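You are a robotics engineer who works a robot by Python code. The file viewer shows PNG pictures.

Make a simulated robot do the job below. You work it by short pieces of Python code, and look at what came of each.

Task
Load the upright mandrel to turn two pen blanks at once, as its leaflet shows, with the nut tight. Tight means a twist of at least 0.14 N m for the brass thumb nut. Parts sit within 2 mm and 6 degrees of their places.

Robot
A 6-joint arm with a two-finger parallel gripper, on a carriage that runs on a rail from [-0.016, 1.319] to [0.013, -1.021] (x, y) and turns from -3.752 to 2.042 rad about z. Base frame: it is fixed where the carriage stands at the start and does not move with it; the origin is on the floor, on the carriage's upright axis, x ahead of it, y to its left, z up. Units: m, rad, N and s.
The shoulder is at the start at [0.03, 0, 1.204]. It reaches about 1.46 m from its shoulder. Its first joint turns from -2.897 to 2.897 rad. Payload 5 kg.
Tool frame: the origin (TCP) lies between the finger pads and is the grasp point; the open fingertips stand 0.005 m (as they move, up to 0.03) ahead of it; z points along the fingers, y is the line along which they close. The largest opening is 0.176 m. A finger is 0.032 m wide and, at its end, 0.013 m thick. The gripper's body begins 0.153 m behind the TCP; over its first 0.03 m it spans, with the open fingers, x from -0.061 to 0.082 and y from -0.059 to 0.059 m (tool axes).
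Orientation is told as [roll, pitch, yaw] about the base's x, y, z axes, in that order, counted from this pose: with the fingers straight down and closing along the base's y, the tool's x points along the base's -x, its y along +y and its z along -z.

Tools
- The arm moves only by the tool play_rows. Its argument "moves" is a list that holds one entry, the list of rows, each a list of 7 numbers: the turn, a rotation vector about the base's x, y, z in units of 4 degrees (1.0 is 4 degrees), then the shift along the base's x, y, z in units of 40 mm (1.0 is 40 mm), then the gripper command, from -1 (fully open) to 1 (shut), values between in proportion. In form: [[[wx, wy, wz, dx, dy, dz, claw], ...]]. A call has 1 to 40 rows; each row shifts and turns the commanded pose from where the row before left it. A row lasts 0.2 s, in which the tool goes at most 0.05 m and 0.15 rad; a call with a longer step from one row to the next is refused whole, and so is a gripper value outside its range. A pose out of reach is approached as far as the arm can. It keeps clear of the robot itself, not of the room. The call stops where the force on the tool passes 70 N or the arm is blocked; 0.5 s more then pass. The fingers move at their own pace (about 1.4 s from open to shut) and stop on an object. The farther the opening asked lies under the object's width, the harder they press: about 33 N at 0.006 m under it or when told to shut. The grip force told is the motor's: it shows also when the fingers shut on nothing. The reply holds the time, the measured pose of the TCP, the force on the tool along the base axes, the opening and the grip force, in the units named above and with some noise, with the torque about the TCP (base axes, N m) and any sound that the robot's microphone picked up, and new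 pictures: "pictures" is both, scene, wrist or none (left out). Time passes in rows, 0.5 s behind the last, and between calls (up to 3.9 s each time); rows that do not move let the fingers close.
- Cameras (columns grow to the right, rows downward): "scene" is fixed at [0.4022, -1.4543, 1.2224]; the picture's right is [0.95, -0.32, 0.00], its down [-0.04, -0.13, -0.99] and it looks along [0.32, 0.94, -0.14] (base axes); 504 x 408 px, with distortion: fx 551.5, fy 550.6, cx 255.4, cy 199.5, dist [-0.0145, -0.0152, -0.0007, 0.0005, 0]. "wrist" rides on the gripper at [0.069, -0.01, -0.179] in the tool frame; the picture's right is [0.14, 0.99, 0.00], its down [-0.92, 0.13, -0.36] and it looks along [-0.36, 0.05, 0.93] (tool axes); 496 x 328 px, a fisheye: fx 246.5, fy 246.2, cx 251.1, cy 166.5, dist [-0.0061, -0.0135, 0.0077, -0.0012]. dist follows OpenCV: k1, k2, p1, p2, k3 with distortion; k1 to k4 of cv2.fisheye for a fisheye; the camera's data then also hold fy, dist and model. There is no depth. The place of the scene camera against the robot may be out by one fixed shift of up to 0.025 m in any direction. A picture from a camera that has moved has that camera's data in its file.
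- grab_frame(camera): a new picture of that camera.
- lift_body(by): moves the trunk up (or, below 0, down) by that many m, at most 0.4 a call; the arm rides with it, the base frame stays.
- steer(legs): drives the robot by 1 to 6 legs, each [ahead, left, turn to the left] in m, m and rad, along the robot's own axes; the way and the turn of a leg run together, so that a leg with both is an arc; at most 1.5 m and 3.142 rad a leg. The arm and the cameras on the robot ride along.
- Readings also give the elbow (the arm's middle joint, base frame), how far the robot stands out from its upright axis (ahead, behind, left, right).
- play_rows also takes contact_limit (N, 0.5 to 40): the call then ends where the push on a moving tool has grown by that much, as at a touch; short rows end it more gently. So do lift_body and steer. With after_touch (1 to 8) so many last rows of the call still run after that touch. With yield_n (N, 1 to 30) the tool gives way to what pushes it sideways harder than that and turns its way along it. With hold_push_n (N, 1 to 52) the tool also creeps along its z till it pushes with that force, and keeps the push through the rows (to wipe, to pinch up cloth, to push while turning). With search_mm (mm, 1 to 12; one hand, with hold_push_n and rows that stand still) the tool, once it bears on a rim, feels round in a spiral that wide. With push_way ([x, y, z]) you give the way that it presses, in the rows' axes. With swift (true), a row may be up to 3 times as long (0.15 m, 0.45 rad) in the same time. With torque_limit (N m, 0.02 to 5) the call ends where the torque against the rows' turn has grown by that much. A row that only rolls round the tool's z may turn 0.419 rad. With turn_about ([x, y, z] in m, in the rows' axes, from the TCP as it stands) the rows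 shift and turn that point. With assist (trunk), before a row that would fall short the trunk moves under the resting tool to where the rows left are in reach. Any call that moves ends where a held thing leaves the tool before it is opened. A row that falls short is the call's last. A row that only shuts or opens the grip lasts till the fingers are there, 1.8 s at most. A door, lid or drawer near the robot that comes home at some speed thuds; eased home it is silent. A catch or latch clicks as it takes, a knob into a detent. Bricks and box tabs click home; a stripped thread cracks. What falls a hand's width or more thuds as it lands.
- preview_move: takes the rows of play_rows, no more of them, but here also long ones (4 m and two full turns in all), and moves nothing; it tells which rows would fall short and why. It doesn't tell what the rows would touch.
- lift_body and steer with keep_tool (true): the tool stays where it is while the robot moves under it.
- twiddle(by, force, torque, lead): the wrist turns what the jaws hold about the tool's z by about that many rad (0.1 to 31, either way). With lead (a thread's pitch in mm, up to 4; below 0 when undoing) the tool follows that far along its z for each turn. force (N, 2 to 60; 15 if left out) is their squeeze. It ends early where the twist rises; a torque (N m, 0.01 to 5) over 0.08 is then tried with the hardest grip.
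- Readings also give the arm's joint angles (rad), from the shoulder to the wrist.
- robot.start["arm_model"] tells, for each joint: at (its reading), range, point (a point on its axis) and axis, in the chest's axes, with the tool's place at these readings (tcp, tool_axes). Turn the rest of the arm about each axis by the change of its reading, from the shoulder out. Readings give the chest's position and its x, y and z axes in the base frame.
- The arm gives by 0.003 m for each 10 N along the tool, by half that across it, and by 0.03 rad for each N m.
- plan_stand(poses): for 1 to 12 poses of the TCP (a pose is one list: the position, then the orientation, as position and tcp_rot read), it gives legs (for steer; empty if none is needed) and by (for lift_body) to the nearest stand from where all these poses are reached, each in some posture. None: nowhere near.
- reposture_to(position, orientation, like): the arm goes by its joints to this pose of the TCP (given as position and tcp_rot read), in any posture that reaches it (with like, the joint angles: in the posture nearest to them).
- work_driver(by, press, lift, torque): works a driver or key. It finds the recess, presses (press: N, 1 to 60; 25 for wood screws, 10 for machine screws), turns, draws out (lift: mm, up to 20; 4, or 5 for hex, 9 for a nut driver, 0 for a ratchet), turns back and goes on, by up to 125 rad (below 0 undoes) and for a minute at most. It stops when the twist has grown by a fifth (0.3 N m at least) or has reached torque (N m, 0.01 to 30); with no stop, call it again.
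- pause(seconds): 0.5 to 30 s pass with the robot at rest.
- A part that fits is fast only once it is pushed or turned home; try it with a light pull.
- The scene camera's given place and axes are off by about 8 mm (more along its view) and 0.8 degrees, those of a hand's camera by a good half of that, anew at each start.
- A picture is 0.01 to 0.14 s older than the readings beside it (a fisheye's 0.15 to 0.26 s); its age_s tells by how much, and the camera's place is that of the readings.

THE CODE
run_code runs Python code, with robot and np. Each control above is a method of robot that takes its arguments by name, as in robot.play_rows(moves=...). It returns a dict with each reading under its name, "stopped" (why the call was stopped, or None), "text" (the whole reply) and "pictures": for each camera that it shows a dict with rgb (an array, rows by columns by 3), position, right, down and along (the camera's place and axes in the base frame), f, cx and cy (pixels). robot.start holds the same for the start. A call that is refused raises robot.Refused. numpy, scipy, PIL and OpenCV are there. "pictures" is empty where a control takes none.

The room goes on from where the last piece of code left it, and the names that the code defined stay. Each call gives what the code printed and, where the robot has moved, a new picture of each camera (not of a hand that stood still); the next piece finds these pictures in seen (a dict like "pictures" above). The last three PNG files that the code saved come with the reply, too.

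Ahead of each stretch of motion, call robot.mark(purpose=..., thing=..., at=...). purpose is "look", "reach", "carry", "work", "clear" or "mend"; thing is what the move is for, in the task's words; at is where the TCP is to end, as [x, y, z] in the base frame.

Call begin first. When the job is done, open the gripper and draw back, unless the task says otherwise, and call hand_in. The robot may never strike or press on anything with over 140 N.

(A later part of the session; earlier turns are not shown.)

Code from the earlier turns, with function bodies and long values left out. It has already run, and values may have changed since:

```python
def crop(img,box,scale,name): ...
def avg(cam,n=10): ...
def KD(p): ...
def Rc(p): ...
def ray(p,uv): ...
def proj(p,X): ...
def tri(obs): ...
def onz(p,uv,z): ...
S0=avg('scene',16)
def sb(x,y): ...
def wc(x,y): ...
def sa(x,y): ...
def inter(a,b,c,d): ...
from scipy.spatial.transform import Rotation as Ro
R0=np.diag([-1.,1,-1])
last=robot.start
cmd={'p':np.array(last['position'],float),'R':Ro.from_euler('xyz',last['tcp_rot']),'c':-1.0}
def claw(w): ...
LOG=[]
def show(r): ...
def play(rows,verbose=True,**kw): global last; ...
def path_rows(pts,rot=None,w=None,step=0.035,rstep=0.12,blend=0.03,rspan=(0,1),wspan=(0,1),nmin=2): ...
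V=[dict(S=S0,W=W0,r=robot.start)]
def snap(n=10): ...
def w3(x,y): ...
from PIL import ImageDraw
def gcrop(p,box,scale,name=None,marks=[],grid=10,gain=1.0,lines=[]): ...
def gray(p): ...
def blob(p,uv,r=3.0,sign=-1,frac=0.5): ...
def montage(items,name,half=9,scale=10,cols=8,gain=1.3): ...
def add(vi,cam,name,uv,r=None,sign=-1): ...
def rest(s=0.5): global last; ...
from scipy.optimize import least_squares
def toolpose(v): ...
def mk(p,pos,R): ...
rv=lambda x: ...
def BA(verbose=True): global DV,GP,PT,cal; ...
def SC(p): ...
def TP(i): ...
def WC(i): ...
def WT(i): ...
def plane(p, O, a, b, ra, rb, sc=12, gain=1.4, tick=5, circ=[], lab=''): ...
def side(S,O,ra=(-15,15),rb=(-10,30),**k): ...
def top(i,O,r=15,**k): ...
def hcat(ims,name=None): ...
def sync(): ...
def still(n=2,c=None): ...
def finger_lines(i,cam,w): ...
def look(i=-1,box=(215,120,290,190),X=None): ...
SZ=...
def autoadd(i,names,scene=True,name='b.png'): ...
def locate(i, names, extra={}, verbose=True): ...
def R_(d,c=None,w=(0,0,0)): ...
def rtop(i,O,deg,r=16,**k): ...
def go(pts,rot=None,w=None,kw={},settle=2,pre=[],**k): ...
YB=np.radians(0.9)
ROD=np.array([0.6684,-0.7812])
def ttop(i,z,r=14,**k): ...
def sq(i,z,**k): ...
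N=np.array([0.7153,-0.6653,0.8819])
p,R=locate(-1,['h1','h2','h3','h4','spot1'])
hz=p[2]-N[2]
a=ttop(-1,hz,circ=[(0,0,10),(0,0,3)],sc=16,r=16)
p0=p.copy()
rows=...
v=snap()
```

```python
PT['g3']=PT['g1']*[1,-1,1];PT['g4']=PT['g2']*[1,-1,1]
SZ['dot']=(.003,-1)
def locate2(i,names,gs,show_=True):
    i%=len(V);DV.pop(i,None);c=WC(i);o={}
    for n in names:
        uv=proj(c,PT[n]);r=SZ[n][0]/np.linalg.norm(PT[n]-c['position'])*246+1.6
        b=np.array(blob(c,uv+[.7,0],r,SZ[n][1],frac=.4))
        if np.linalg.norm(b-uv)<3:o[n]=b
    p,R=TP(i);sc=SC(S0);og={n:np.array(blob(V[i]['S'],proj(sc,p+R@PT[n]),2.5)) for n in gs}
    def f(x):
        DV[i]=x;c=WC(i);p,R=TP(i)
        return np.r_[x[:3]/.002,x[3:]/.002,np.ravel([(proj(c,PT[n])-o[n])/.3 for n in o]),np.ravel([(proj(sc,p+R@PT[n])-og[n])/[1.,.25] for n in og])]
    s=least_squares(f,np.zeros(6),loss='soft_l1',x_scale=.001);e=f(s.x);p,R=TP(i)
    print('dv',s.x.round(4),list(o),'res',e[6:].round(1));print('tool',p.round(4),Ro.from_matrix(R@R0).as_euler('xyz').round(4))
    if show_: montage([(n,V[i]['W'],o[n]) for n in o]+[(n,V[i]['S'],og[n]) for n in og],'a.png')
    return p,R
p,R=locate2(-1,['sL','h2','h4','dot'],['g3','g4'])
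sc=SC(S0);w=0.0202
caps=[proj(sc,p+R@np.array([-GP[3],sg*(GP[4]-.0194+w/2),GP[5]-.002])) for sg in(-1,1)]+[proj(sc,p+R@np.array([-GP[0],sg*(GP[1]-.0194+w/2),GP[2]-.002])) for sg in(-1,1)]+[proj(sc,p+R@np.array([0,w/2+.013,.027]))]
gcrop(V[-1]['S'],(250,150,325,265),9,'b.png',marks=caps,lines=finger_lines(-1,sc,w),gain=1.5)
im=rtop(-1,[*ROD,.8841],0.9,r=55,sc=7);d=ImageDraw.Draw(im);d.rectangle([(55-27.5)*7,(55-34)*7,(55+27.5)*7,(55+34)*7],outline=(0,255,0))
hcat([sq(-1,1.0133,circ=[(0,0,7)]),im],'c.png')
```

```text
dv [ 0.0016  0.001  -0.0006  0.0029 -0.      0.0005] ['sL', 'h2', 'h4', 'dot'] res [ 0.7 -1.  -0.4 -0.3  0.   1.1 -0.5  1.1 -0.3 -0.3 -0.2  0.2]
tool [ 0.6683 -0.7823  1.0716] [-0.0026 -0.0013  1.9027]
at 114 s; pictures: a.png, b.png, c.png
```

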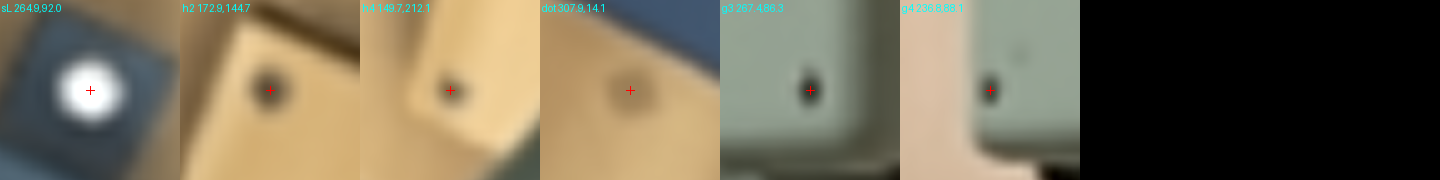

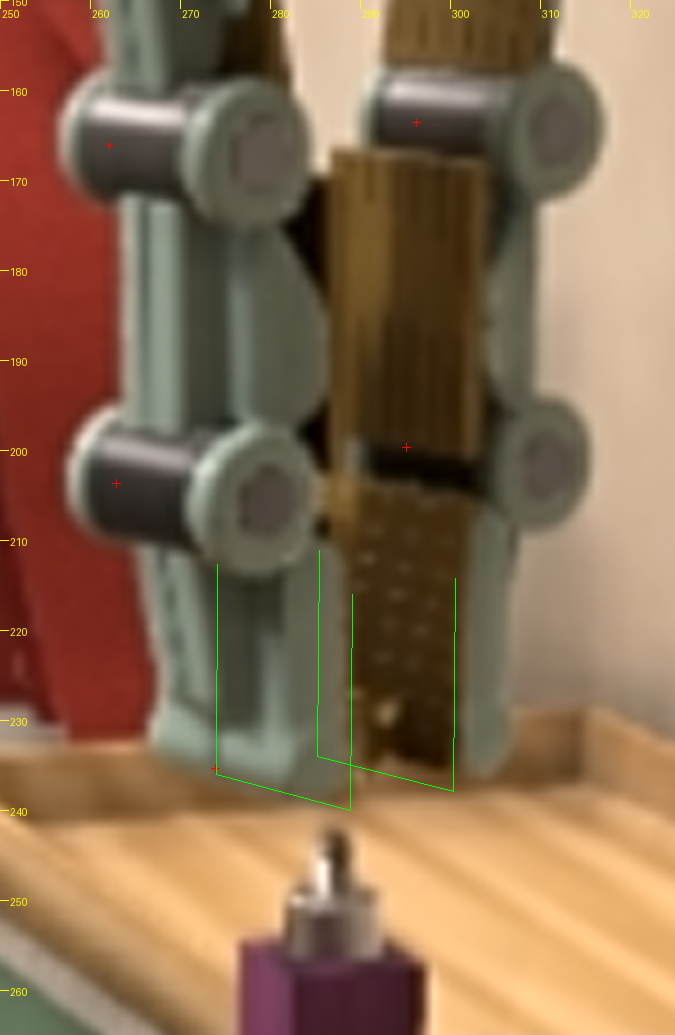

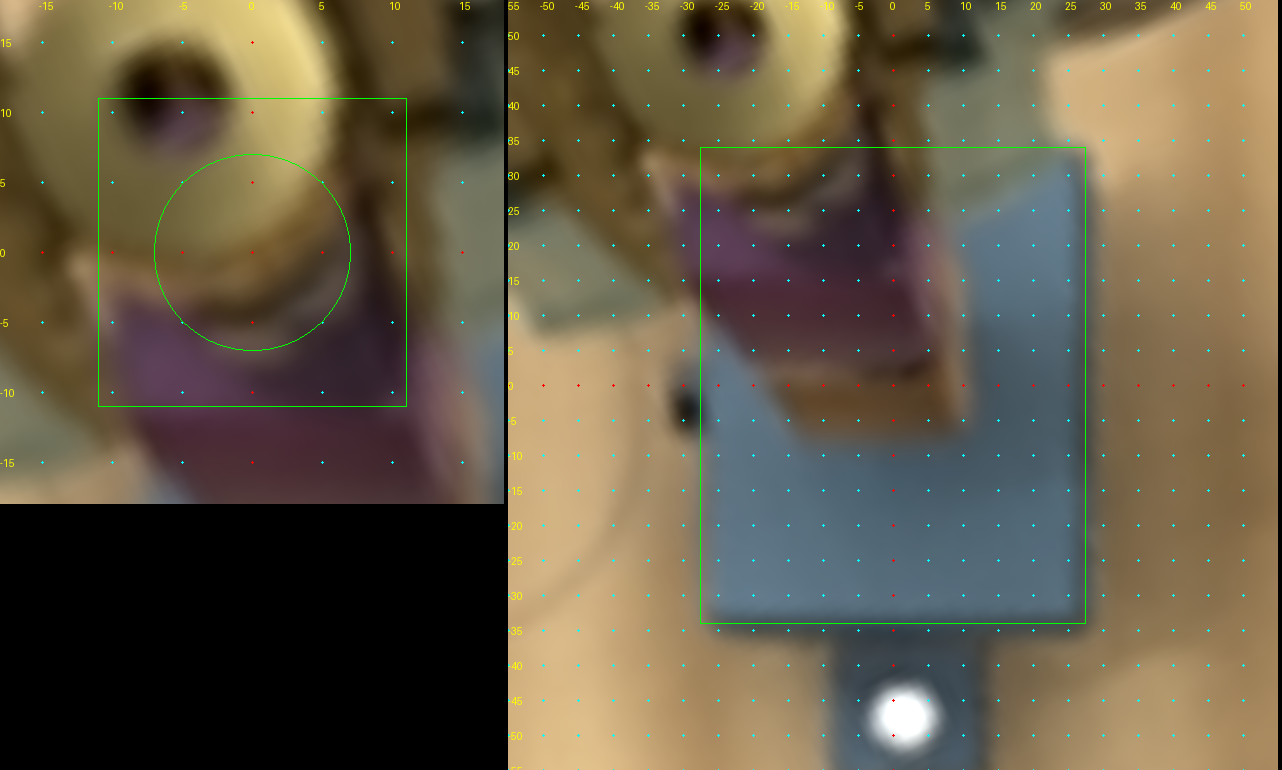

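```python
cmd['p']=p.copy()
play([R_([-0.0001,0.0005,-0.0015],w=(0.001,0,0)),R_([-0.0001,0.0005,-0.0015])]+[R_([0,0,-0.001])]*13,contact_limit=4)
print(last['text'])
snap();p,R=locate2(-1,['sL','h2','h4','dot'],['g3','g4'],False);look()
```

```text
{'t': 116.7, 'stopped': "stopped in row 13: the force on the tool changed by as much as was asked; the commanded pose now lies on the row's line, as far along as the tool got", 'position': [0.668, -0.7801, 1.0598], 'tcp_rot': [-0.004, 0.003, 1.901], 'ft_force': [0.5, 0.2, -0.2], 'moment': [-0.01, 0.02, -0.02], 'width': 0.0202, 'grip_force': 31.2}
  cmd [ 0.6681 -0.7813  1.0556] [-0.0003 -0.0009  1.9   ]
t: 116.7
position: [0.668, -0.7801, 1.0598]
tcp_rot: [-0.004, 0.003, 1.901]
ft_force: [0.5, 0.2, -0.2]
moment: [-0.01, 0.02, -0.02]
width: 0.0202
grip_force: 31.2
joint angles: [0.887, 0.96, 0.0, 1.023, 0.002, 1.155, -2.789]
elbow: [0.3808, -0.4336, 1.5398]
joints allow a turn about the tool's z of: [5.76, -0.175]
trunk travel left (down, up): [-0.171, 0.179]
robot x, y, heading: [-0.0011, -0.0013, -0.002]
stands out: [0.736, 0.247, 1.55, 1.253]
chest position: [-0.0005, -0.0003, 1.2032]
chest axes: [[1.0, 0.0, 0.0], [0.0, 1.0, 0.0], [0.0, 0.0, 1.0]]
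stopped in row 13: the force on the tool changed by as much as was asked; the commanded pose now lies on the row's line, as far along as the tool got
view 32
dv [ 0.0011  0.0004 -0.0013  0.003  -0.     -0.0001] ['sL', 'h2', 'h4', 'dot'] res [ 1.2 -1.  -0.6 -0.4 -0.1  1.2 -0.3  1.4 -0.3 -0.2 -0.2  0. ]
tool [ 0.6687 -0.7814  1.0588] [-0.0024  0.0005  1.9037]
tool [ 0.6687 -0.7814  1.0588] [-0.0024  0.0005  1.9037]
at 117 s; pictures: scene, wrist, a.png
```

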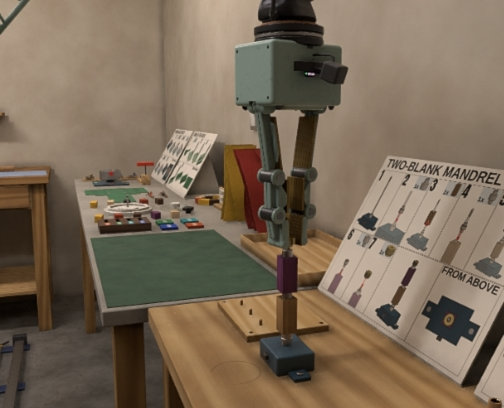

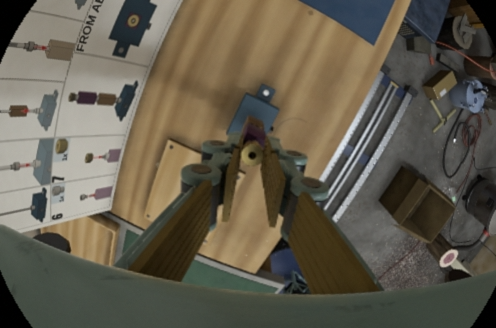

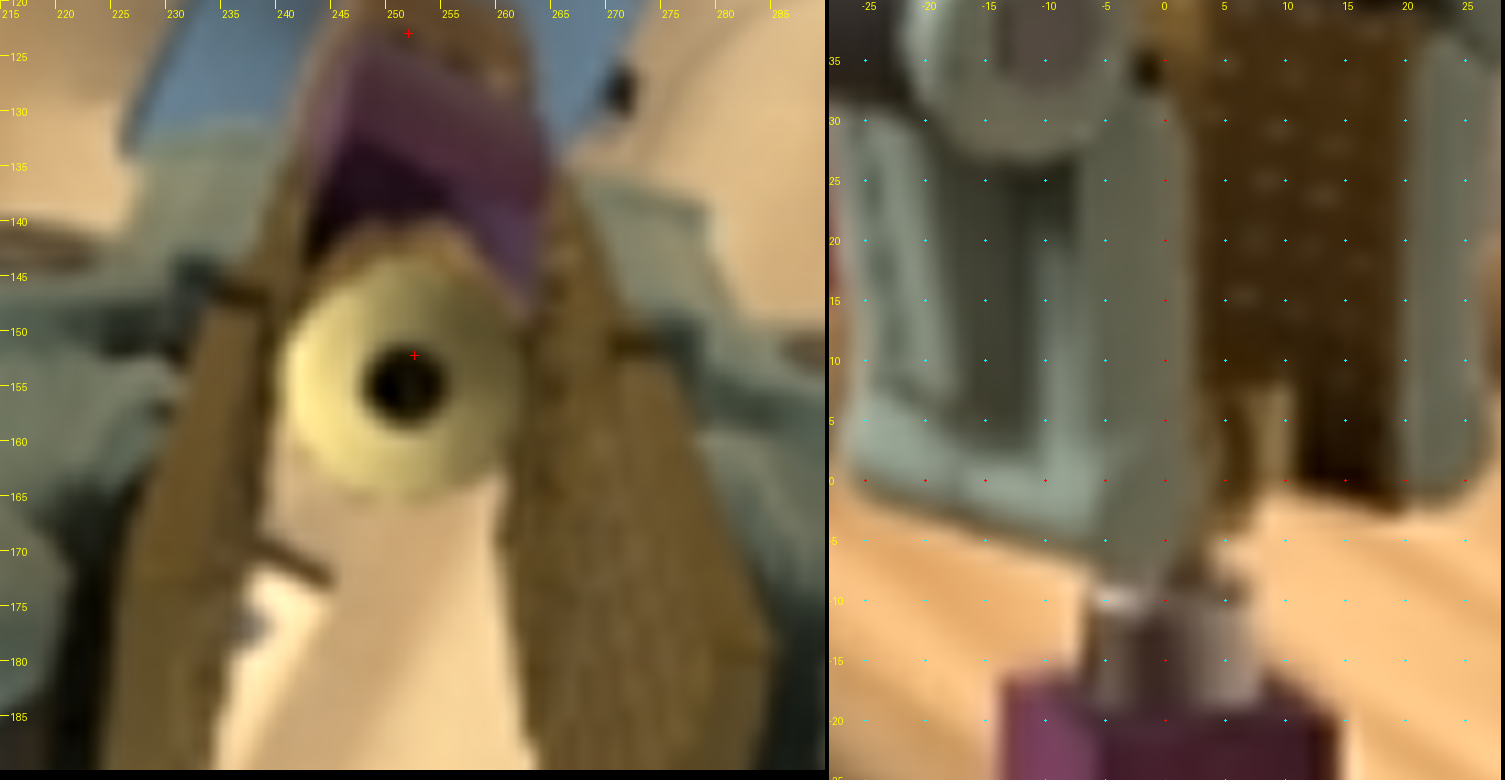

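```python
cmd['p']=p.copy()
robot.mark(purpose='work',thing='brass thumb nut: screw it on',at=[0.6686,-0.7813,1.054])
ax=(cmd['R'].as_matrix()@R0)[:,2]
ang=[0.1,0.2]+[0.3]*16+[0.25,0.15]
play([R_([0,0,0],w=ax*a) for a in ang],hold_push_n=3,torque_limit=0.12)
print(last['text'])
v=snap();look()
gcrop(v['W'],(0,0,496,328),3,'c.png',grid=20,marks=[proj(WC(-1),PT[n]) for n in PT])
```

```text
{'t': 122.6, 'stopped': None, 'position': [0.6679, -0.7804, 1.0579], 'tcp_rot': [0.0, 0.003, 2.684], 'ft_force': [3.5, -1.9, 2.2], 'moment': [-0.06, -0.08, 0.02], 'width': 0.0194, 'grip_force': 30.6}
  cmd [ 0.6687 -0.7814  1.0588] [-0.0009 -0.0004  2.6832]
t: 122.6
position: [0.6679, -0.7804, 1.0579]
tcp_rot: [0.0, 0.003, 2.684]
ft_force: [3.5, -1.9, 2.2]
moment: [-0.06, -0.08, 0.02]
width: 0.0194
grip_force: 30.6
joint angles: [0.887, 0.962, 0.0, 1.023, 0.002, 1.154, 2.71]
elbow: [0.3844, -0.4297, 1.5387]
joints allow a turn about the tool's z of: [0.175, -5.585]
trunk travel left (down, up): [-0.171, 0.179]
robot x, y, heading: [-0.0011, -0.0013, -0.002]
stands out: [0.753, 0.247, 1.55, 1.253]
chest position: [-0.0004, -0.0003, 1.2032]
chest axes: [[1.0, 0.0, -0.0001], [0.0, 1.0, 0.0], [0.0001, 0.0, 1.0]]
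view 33
tool [ 0.6667 -0.7809  1.0571] [0.0001 0.0041 2.6852]
at 123 s; pictures: scene, wrist, a.png, c.png
```

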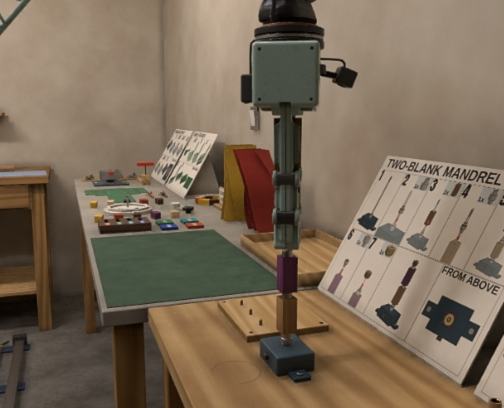

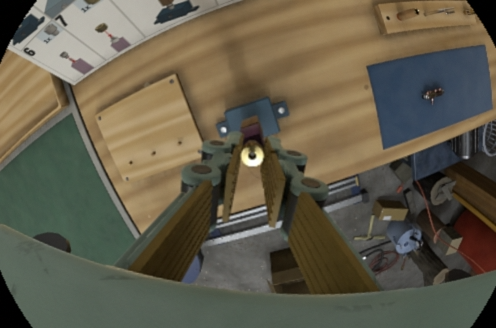

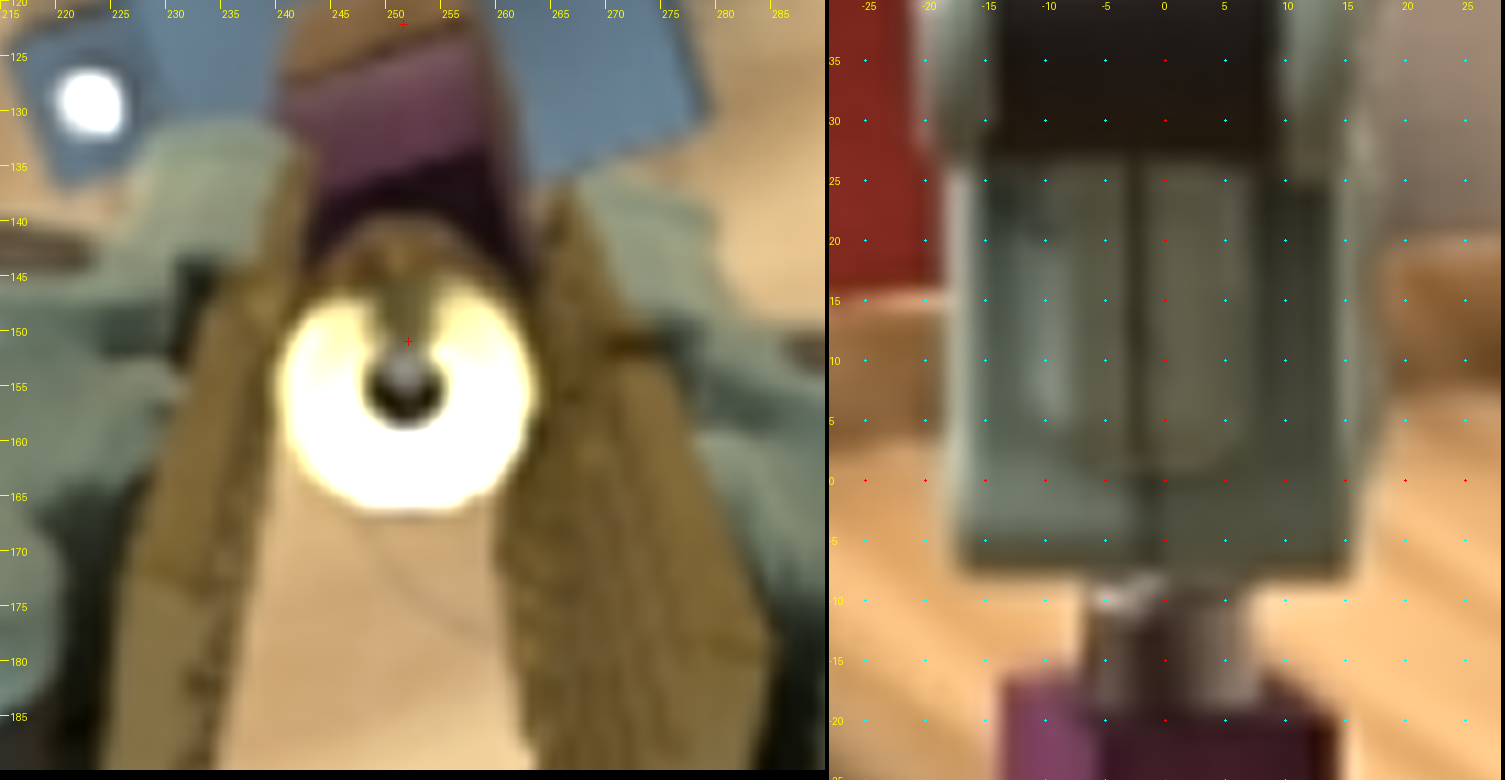

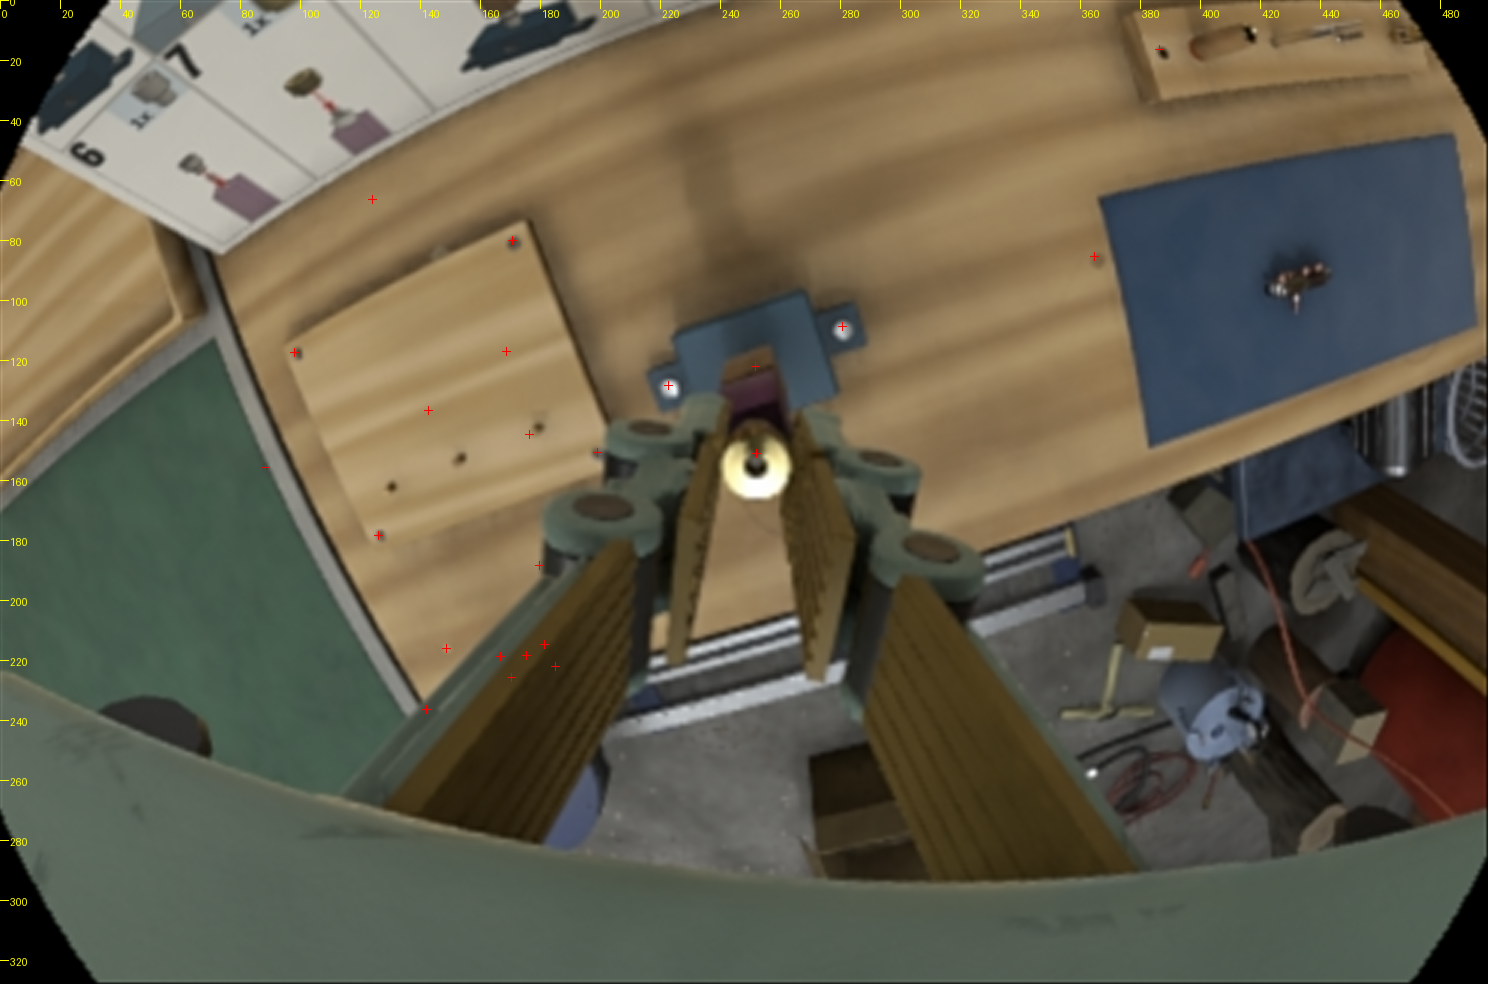

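```python
p,R=locate2(-1,['sL','sR','h2','h4','h3','dot'],['g3','g4'],False)
robot.mark(purpose='work',thing='brass thumb nut: run down and tighten',at=[0.6686,-0.7813,1.054])
last=robot.twiddle(by=30,force=15,torque=0.22,lead=1.0);LOG.append(last)
print(last['text'])
v=snap();look()
gcrop(v['W'],(0,0,496,328),3,'c.png',grid=20,marks=[proj(WC(-1),PT[n]) for n in PT])
side(v['S'],PT['collar'],ra=(-30,30),rb=(-10,150),sc=7).save('b.png')
```

```text
dv [ 0.0014 -0.0009 -0.0001  0.0058 -0.0002  0.0011] ['sL', 'sR', 'h2', 'h4', 'h3', 'dot'] res [ 2.2 -0.9  0.1 -0.3  0.3 -0.2 -1.4  0.5 -0.1  0.7 -1.5  0.4 -0.1 -0.1 -0.2 -0. ]
tool [ 0.6681 -0.7818  1.057 ] [-0.0052  0.0017  2.6863]
t: 185.7
position: [0.6678, -0.7808, 1.0529]
tcp_rot: [0.012, -0.004, 2.846]
ft_force: [0.3, -0.4, -0.3]
mean force: [0.05, 0.14, 0.42]
moment: [0.0, -0.01, 0.02]
width: 0.0305
grip_force: 0.0
joint angles: [0.881, 0.965, 0.0, 1.025, -0.012, 1.15, 2.559]
elbow: [0.3864, -0.4345, 1.5368]
trunk travel left (down, up): [-0.171, 0.179]
robot x, y, heading: [-0.0011, -0.0013, -0.002]
stands out: [0.757, 0.247, 1.55, 1.253]
chest position: [-0.0005, -0.0003, 1.2032]
chest axes: [[1.0, 0.0, 0.0], [0.0, 1.0, 0.0], [0.0, 0.0, 1.0]]
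fingers rolled: 24.958
strokes: 9
view 34
tool [ 0.6681 -0.7821  1.0521] [ 0.0109 -0.004   2.849 ]
at 186 s; pictures: scene, wrist, a.png, c.png, b.png
```

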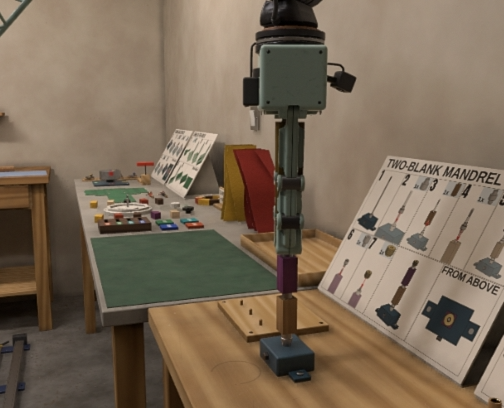

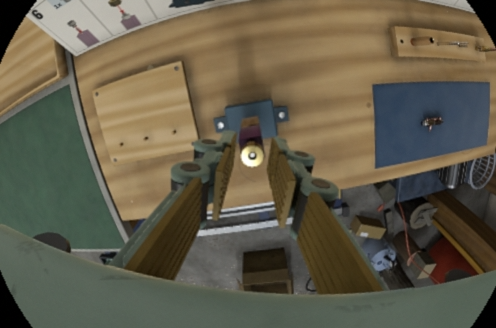

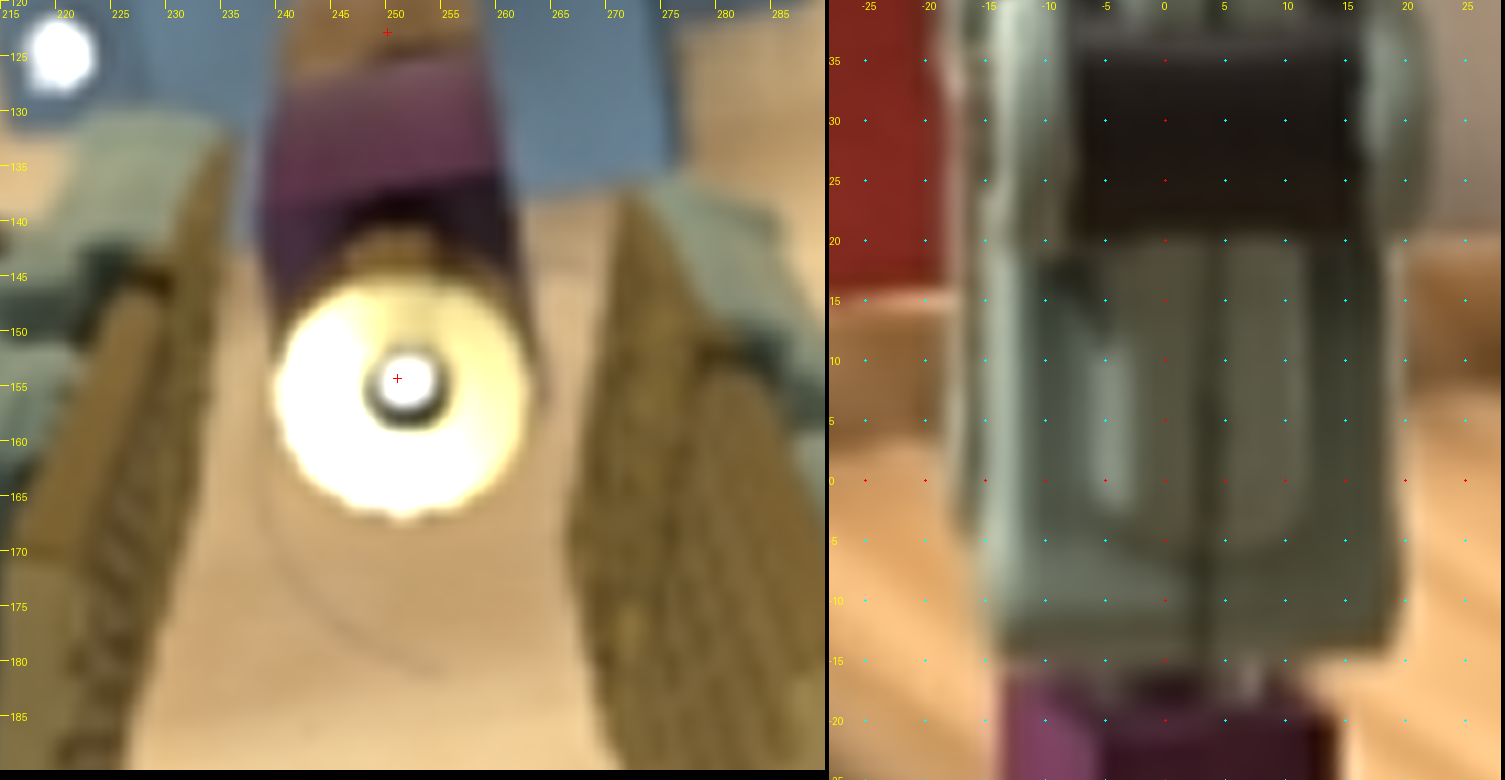

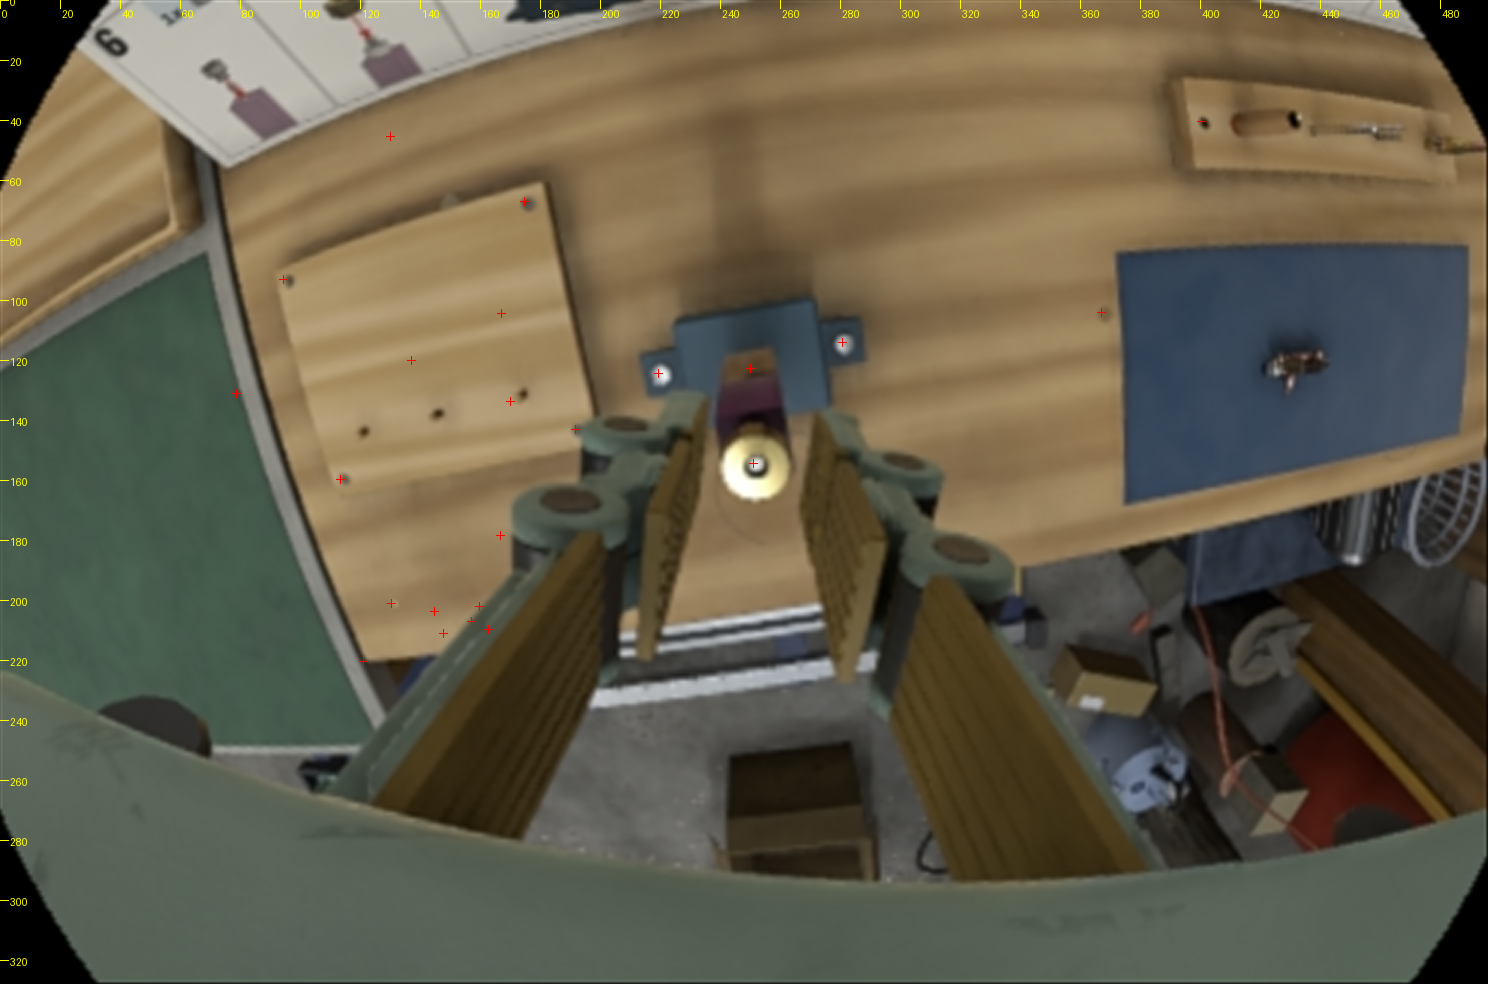

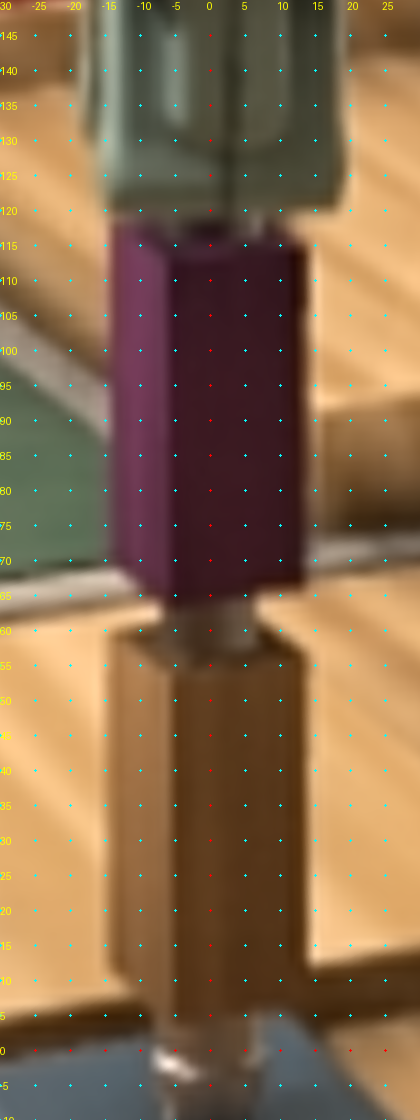

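```python
print({k:x for k,x in last.items() if k not in('text','pictures')})
p,R=locate2(-1,['sL','sR','h2','h4','h3','dot'],['g3','g4'],False)
hcat([ttop(-1,z,circ=[(0,0,10),(0,0,3)],sc=14,r=16,gain=.9,lab=str(z)) for z in(0.0187,0.0165)]+[ttop(-2,0.0187,circ=[(0,0,10),(0,0,3)],sc=14,r=16,gain=.9)],'a.png')
```

```text
{'stopped': None, 't': 185.7, 'position': [0.6678, -0.7808, 1.0529], 'tcp_rot': [0.012, -0.004, 2.846], 'ft_force': [0.3, -0.4, -0.3], 'mean force': [0.05, 0.14, 0.42], 'moment': [0.0, -0.01, 0.02], 'width': 0.0305, 'grip_force': 0.0, 'joint angles': [0.881, 0.965, 0.0, 1.025, -0.012, 1.15, 2.559], 'elbow': [0.3864, -0.4345, 1.5368], 'trunk travel left (down, up)': [-0.171, 0.179], 'robot x, y, heading': [-0.0011, -0.0013, -0.002], 'stands out': [0.757, 0.247, 1.55, 1.253], 'chest position': [-0.0005, -0.0003, 1.2032], 'chest axes': [[1.0, 0.0, 0.0], [0.0, 1.0, 0.0], [0.0, 0.0, 1.0]], 'fingers rolled': 24.958, 'strokes': 9}
dv [ 0.0006  0.0005  0.0004  0.0048 -0.0017 -0.0011] ['sL', 'sR', 'h2', 'h4', 'h3', 'dot'] res [ 2.2 -0.6  0.2 -0.5  0.4 -0.8 -1.8  0.1 -0.5  0.9 -1.6  1.   0.6  0.   0.3 -0.2]
tool [ 0.6687 -0.7816  1.0525] [ 0.0058 -0.0037  2.848 ]
at 186 s; pictures: a.png
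```

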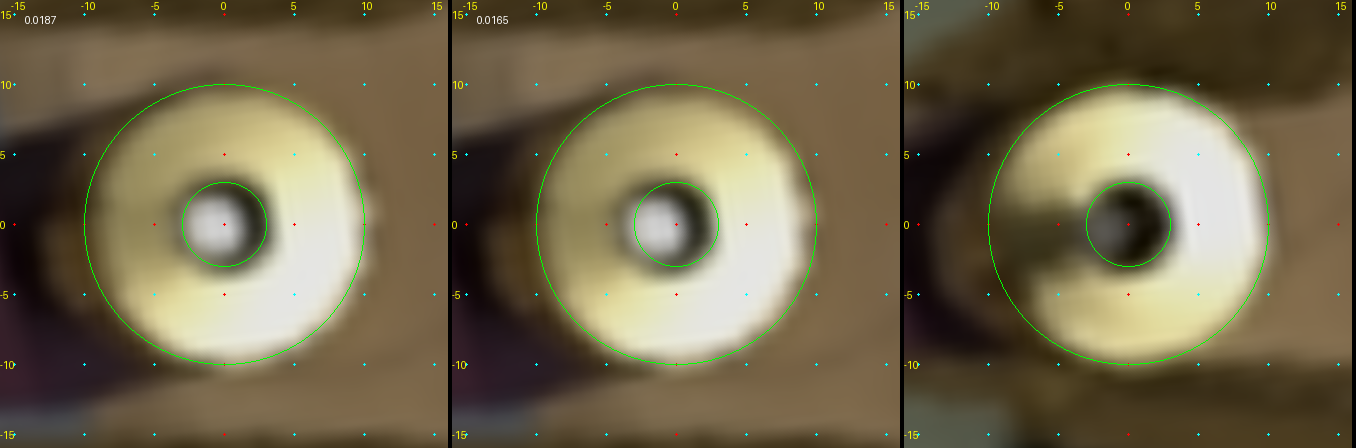

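```python
robot.mark(purpose='work',thing='brass thumb nut: tighten',at=[0.6686,-0.7813,1.052])
last=robot.twiddle(by=9,force=15,torque=0.22,lead=0.9);LOG.append(last)
print(last['text'])
v=snap();look()
side(v['S'],PT['collar'],ra=(-30,30),rb=(-10,150),sc=7).save('b.png')
```

```text
t: 199.4
position: [0.6678, -0.7809, 1.0524]
tcp_rot: [-0.004, -0.007, -1.658]
ft_force: [-0.3, 0.5, 0.4]
mean force: [0.17, 0.18, -0.1]
moment: [-0.03, -0.02, 0.01]
width: 0.0291
grip_force: 0.0
joint angles: [0.883, 0.967, 0.0, 1.025, -0.007, 1.148, 0.778]
elbow: [0.385, -0.4334, 1.537]
trunk travel left (down, up): [-0.171, 0.179]
robot x, y, heading: [-0.0011, -0.0013, -0.002]
stands out: [0.736, 0.247, 1.55, 1.253]
chest position: [-0.0005, -0.0003, 1.2032]
chest axes: [[1.0, 0.0, 0.0], [0.0, 1.0, 0.0], [0.0, 0.0, 1.0]]
fingers rolled: 1.309
strokes: 3
stopped: the twist at the wrist rose to the torque asked for
view 35
tool [ 0.6683 -0.7824  1.0525] [-0.0018 -0.0053 -1.6577]
at 199 s; pictures: scene, wrist, a.png, b.png
```

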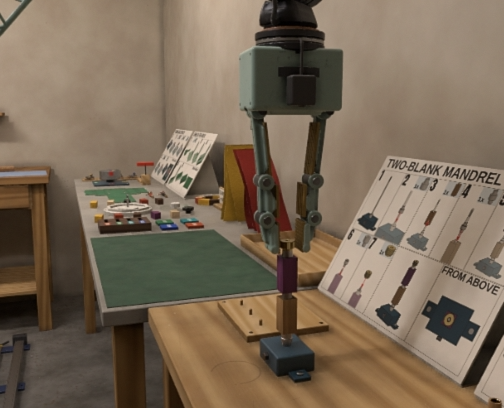

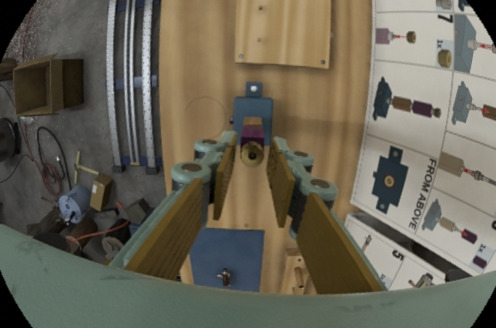

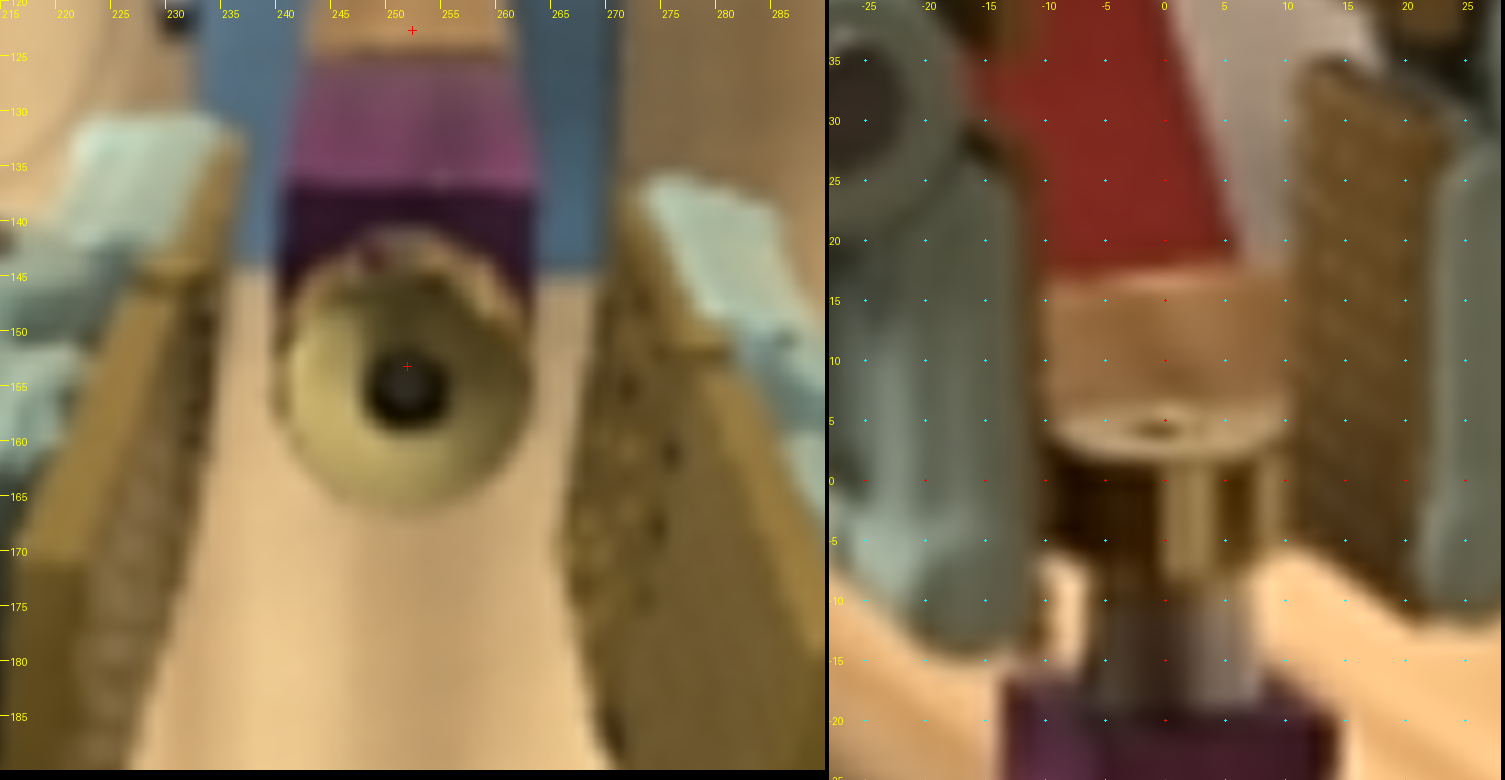

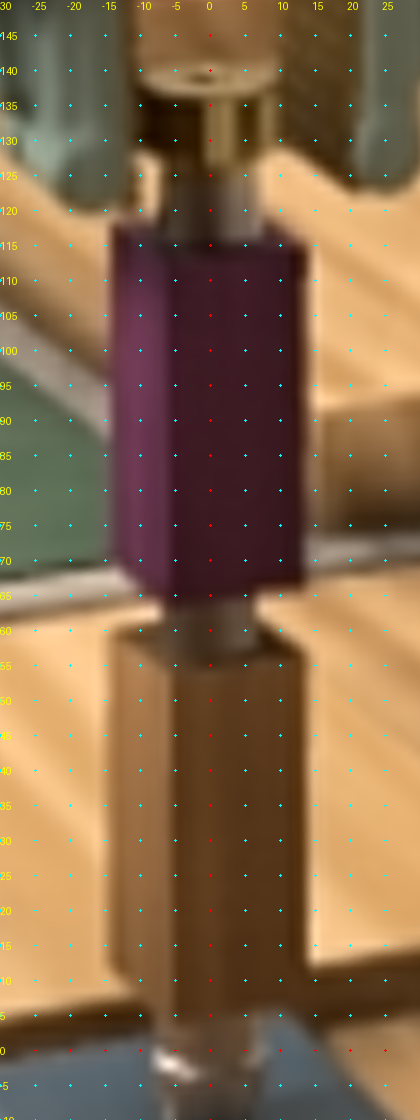

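```python
cmd['p']=np.array(last['position']);cmd['R']=Ro.from_euler('xyz',last['tcp_rot']);cmd['c']=claw(0.032)
p0=cmd['p'].copy();E=p0+[-0.10,0.02,0.13]
robot.mark(purpose='clear',thing='loaded mandrel',at=[float(x) for x in E])
go([p0+[0,0,0.08],E],w=0.176,step=0.025,blend=0.04,settle=2)
v=snap()
hcat([side(v['S'],PT['collar'],ra=(-30,30),rb=(-15,150),sc=7),gcrop(v['S'],(195,225,355,395),6)],'b.png')
gcrop(v['W'],(0,0,496,328),3,'c.png',grid=20)
hcat([sq(35,1.0133),sq(34,1.0133),sq(-1,1.0133),sq(-1,.9553)],'a.png')
print([ (r['t'],k,r[k]) for r in LOG for k in r if 'sound' in k or 'heard' in k])
```

```text
{'t': 202.1, 'stopped': None, 'position': [0.5684, -0.7599, 1.1832], 'tcp_rot': [0.0, -0.011, -1.657], 'ft_force': [-1.1, 0.5, 0.0], 'moment': [0.05, -0.02, -0.04], 'width': 0.1761, 'grip_force': 0.0}
  cmd [ 0.5678 -0.7609  1.1824] [-0.004 -0.007 -1.658]
view 36
[]
at 202 s; pictures: scene, wrist, b.png, c.png
```

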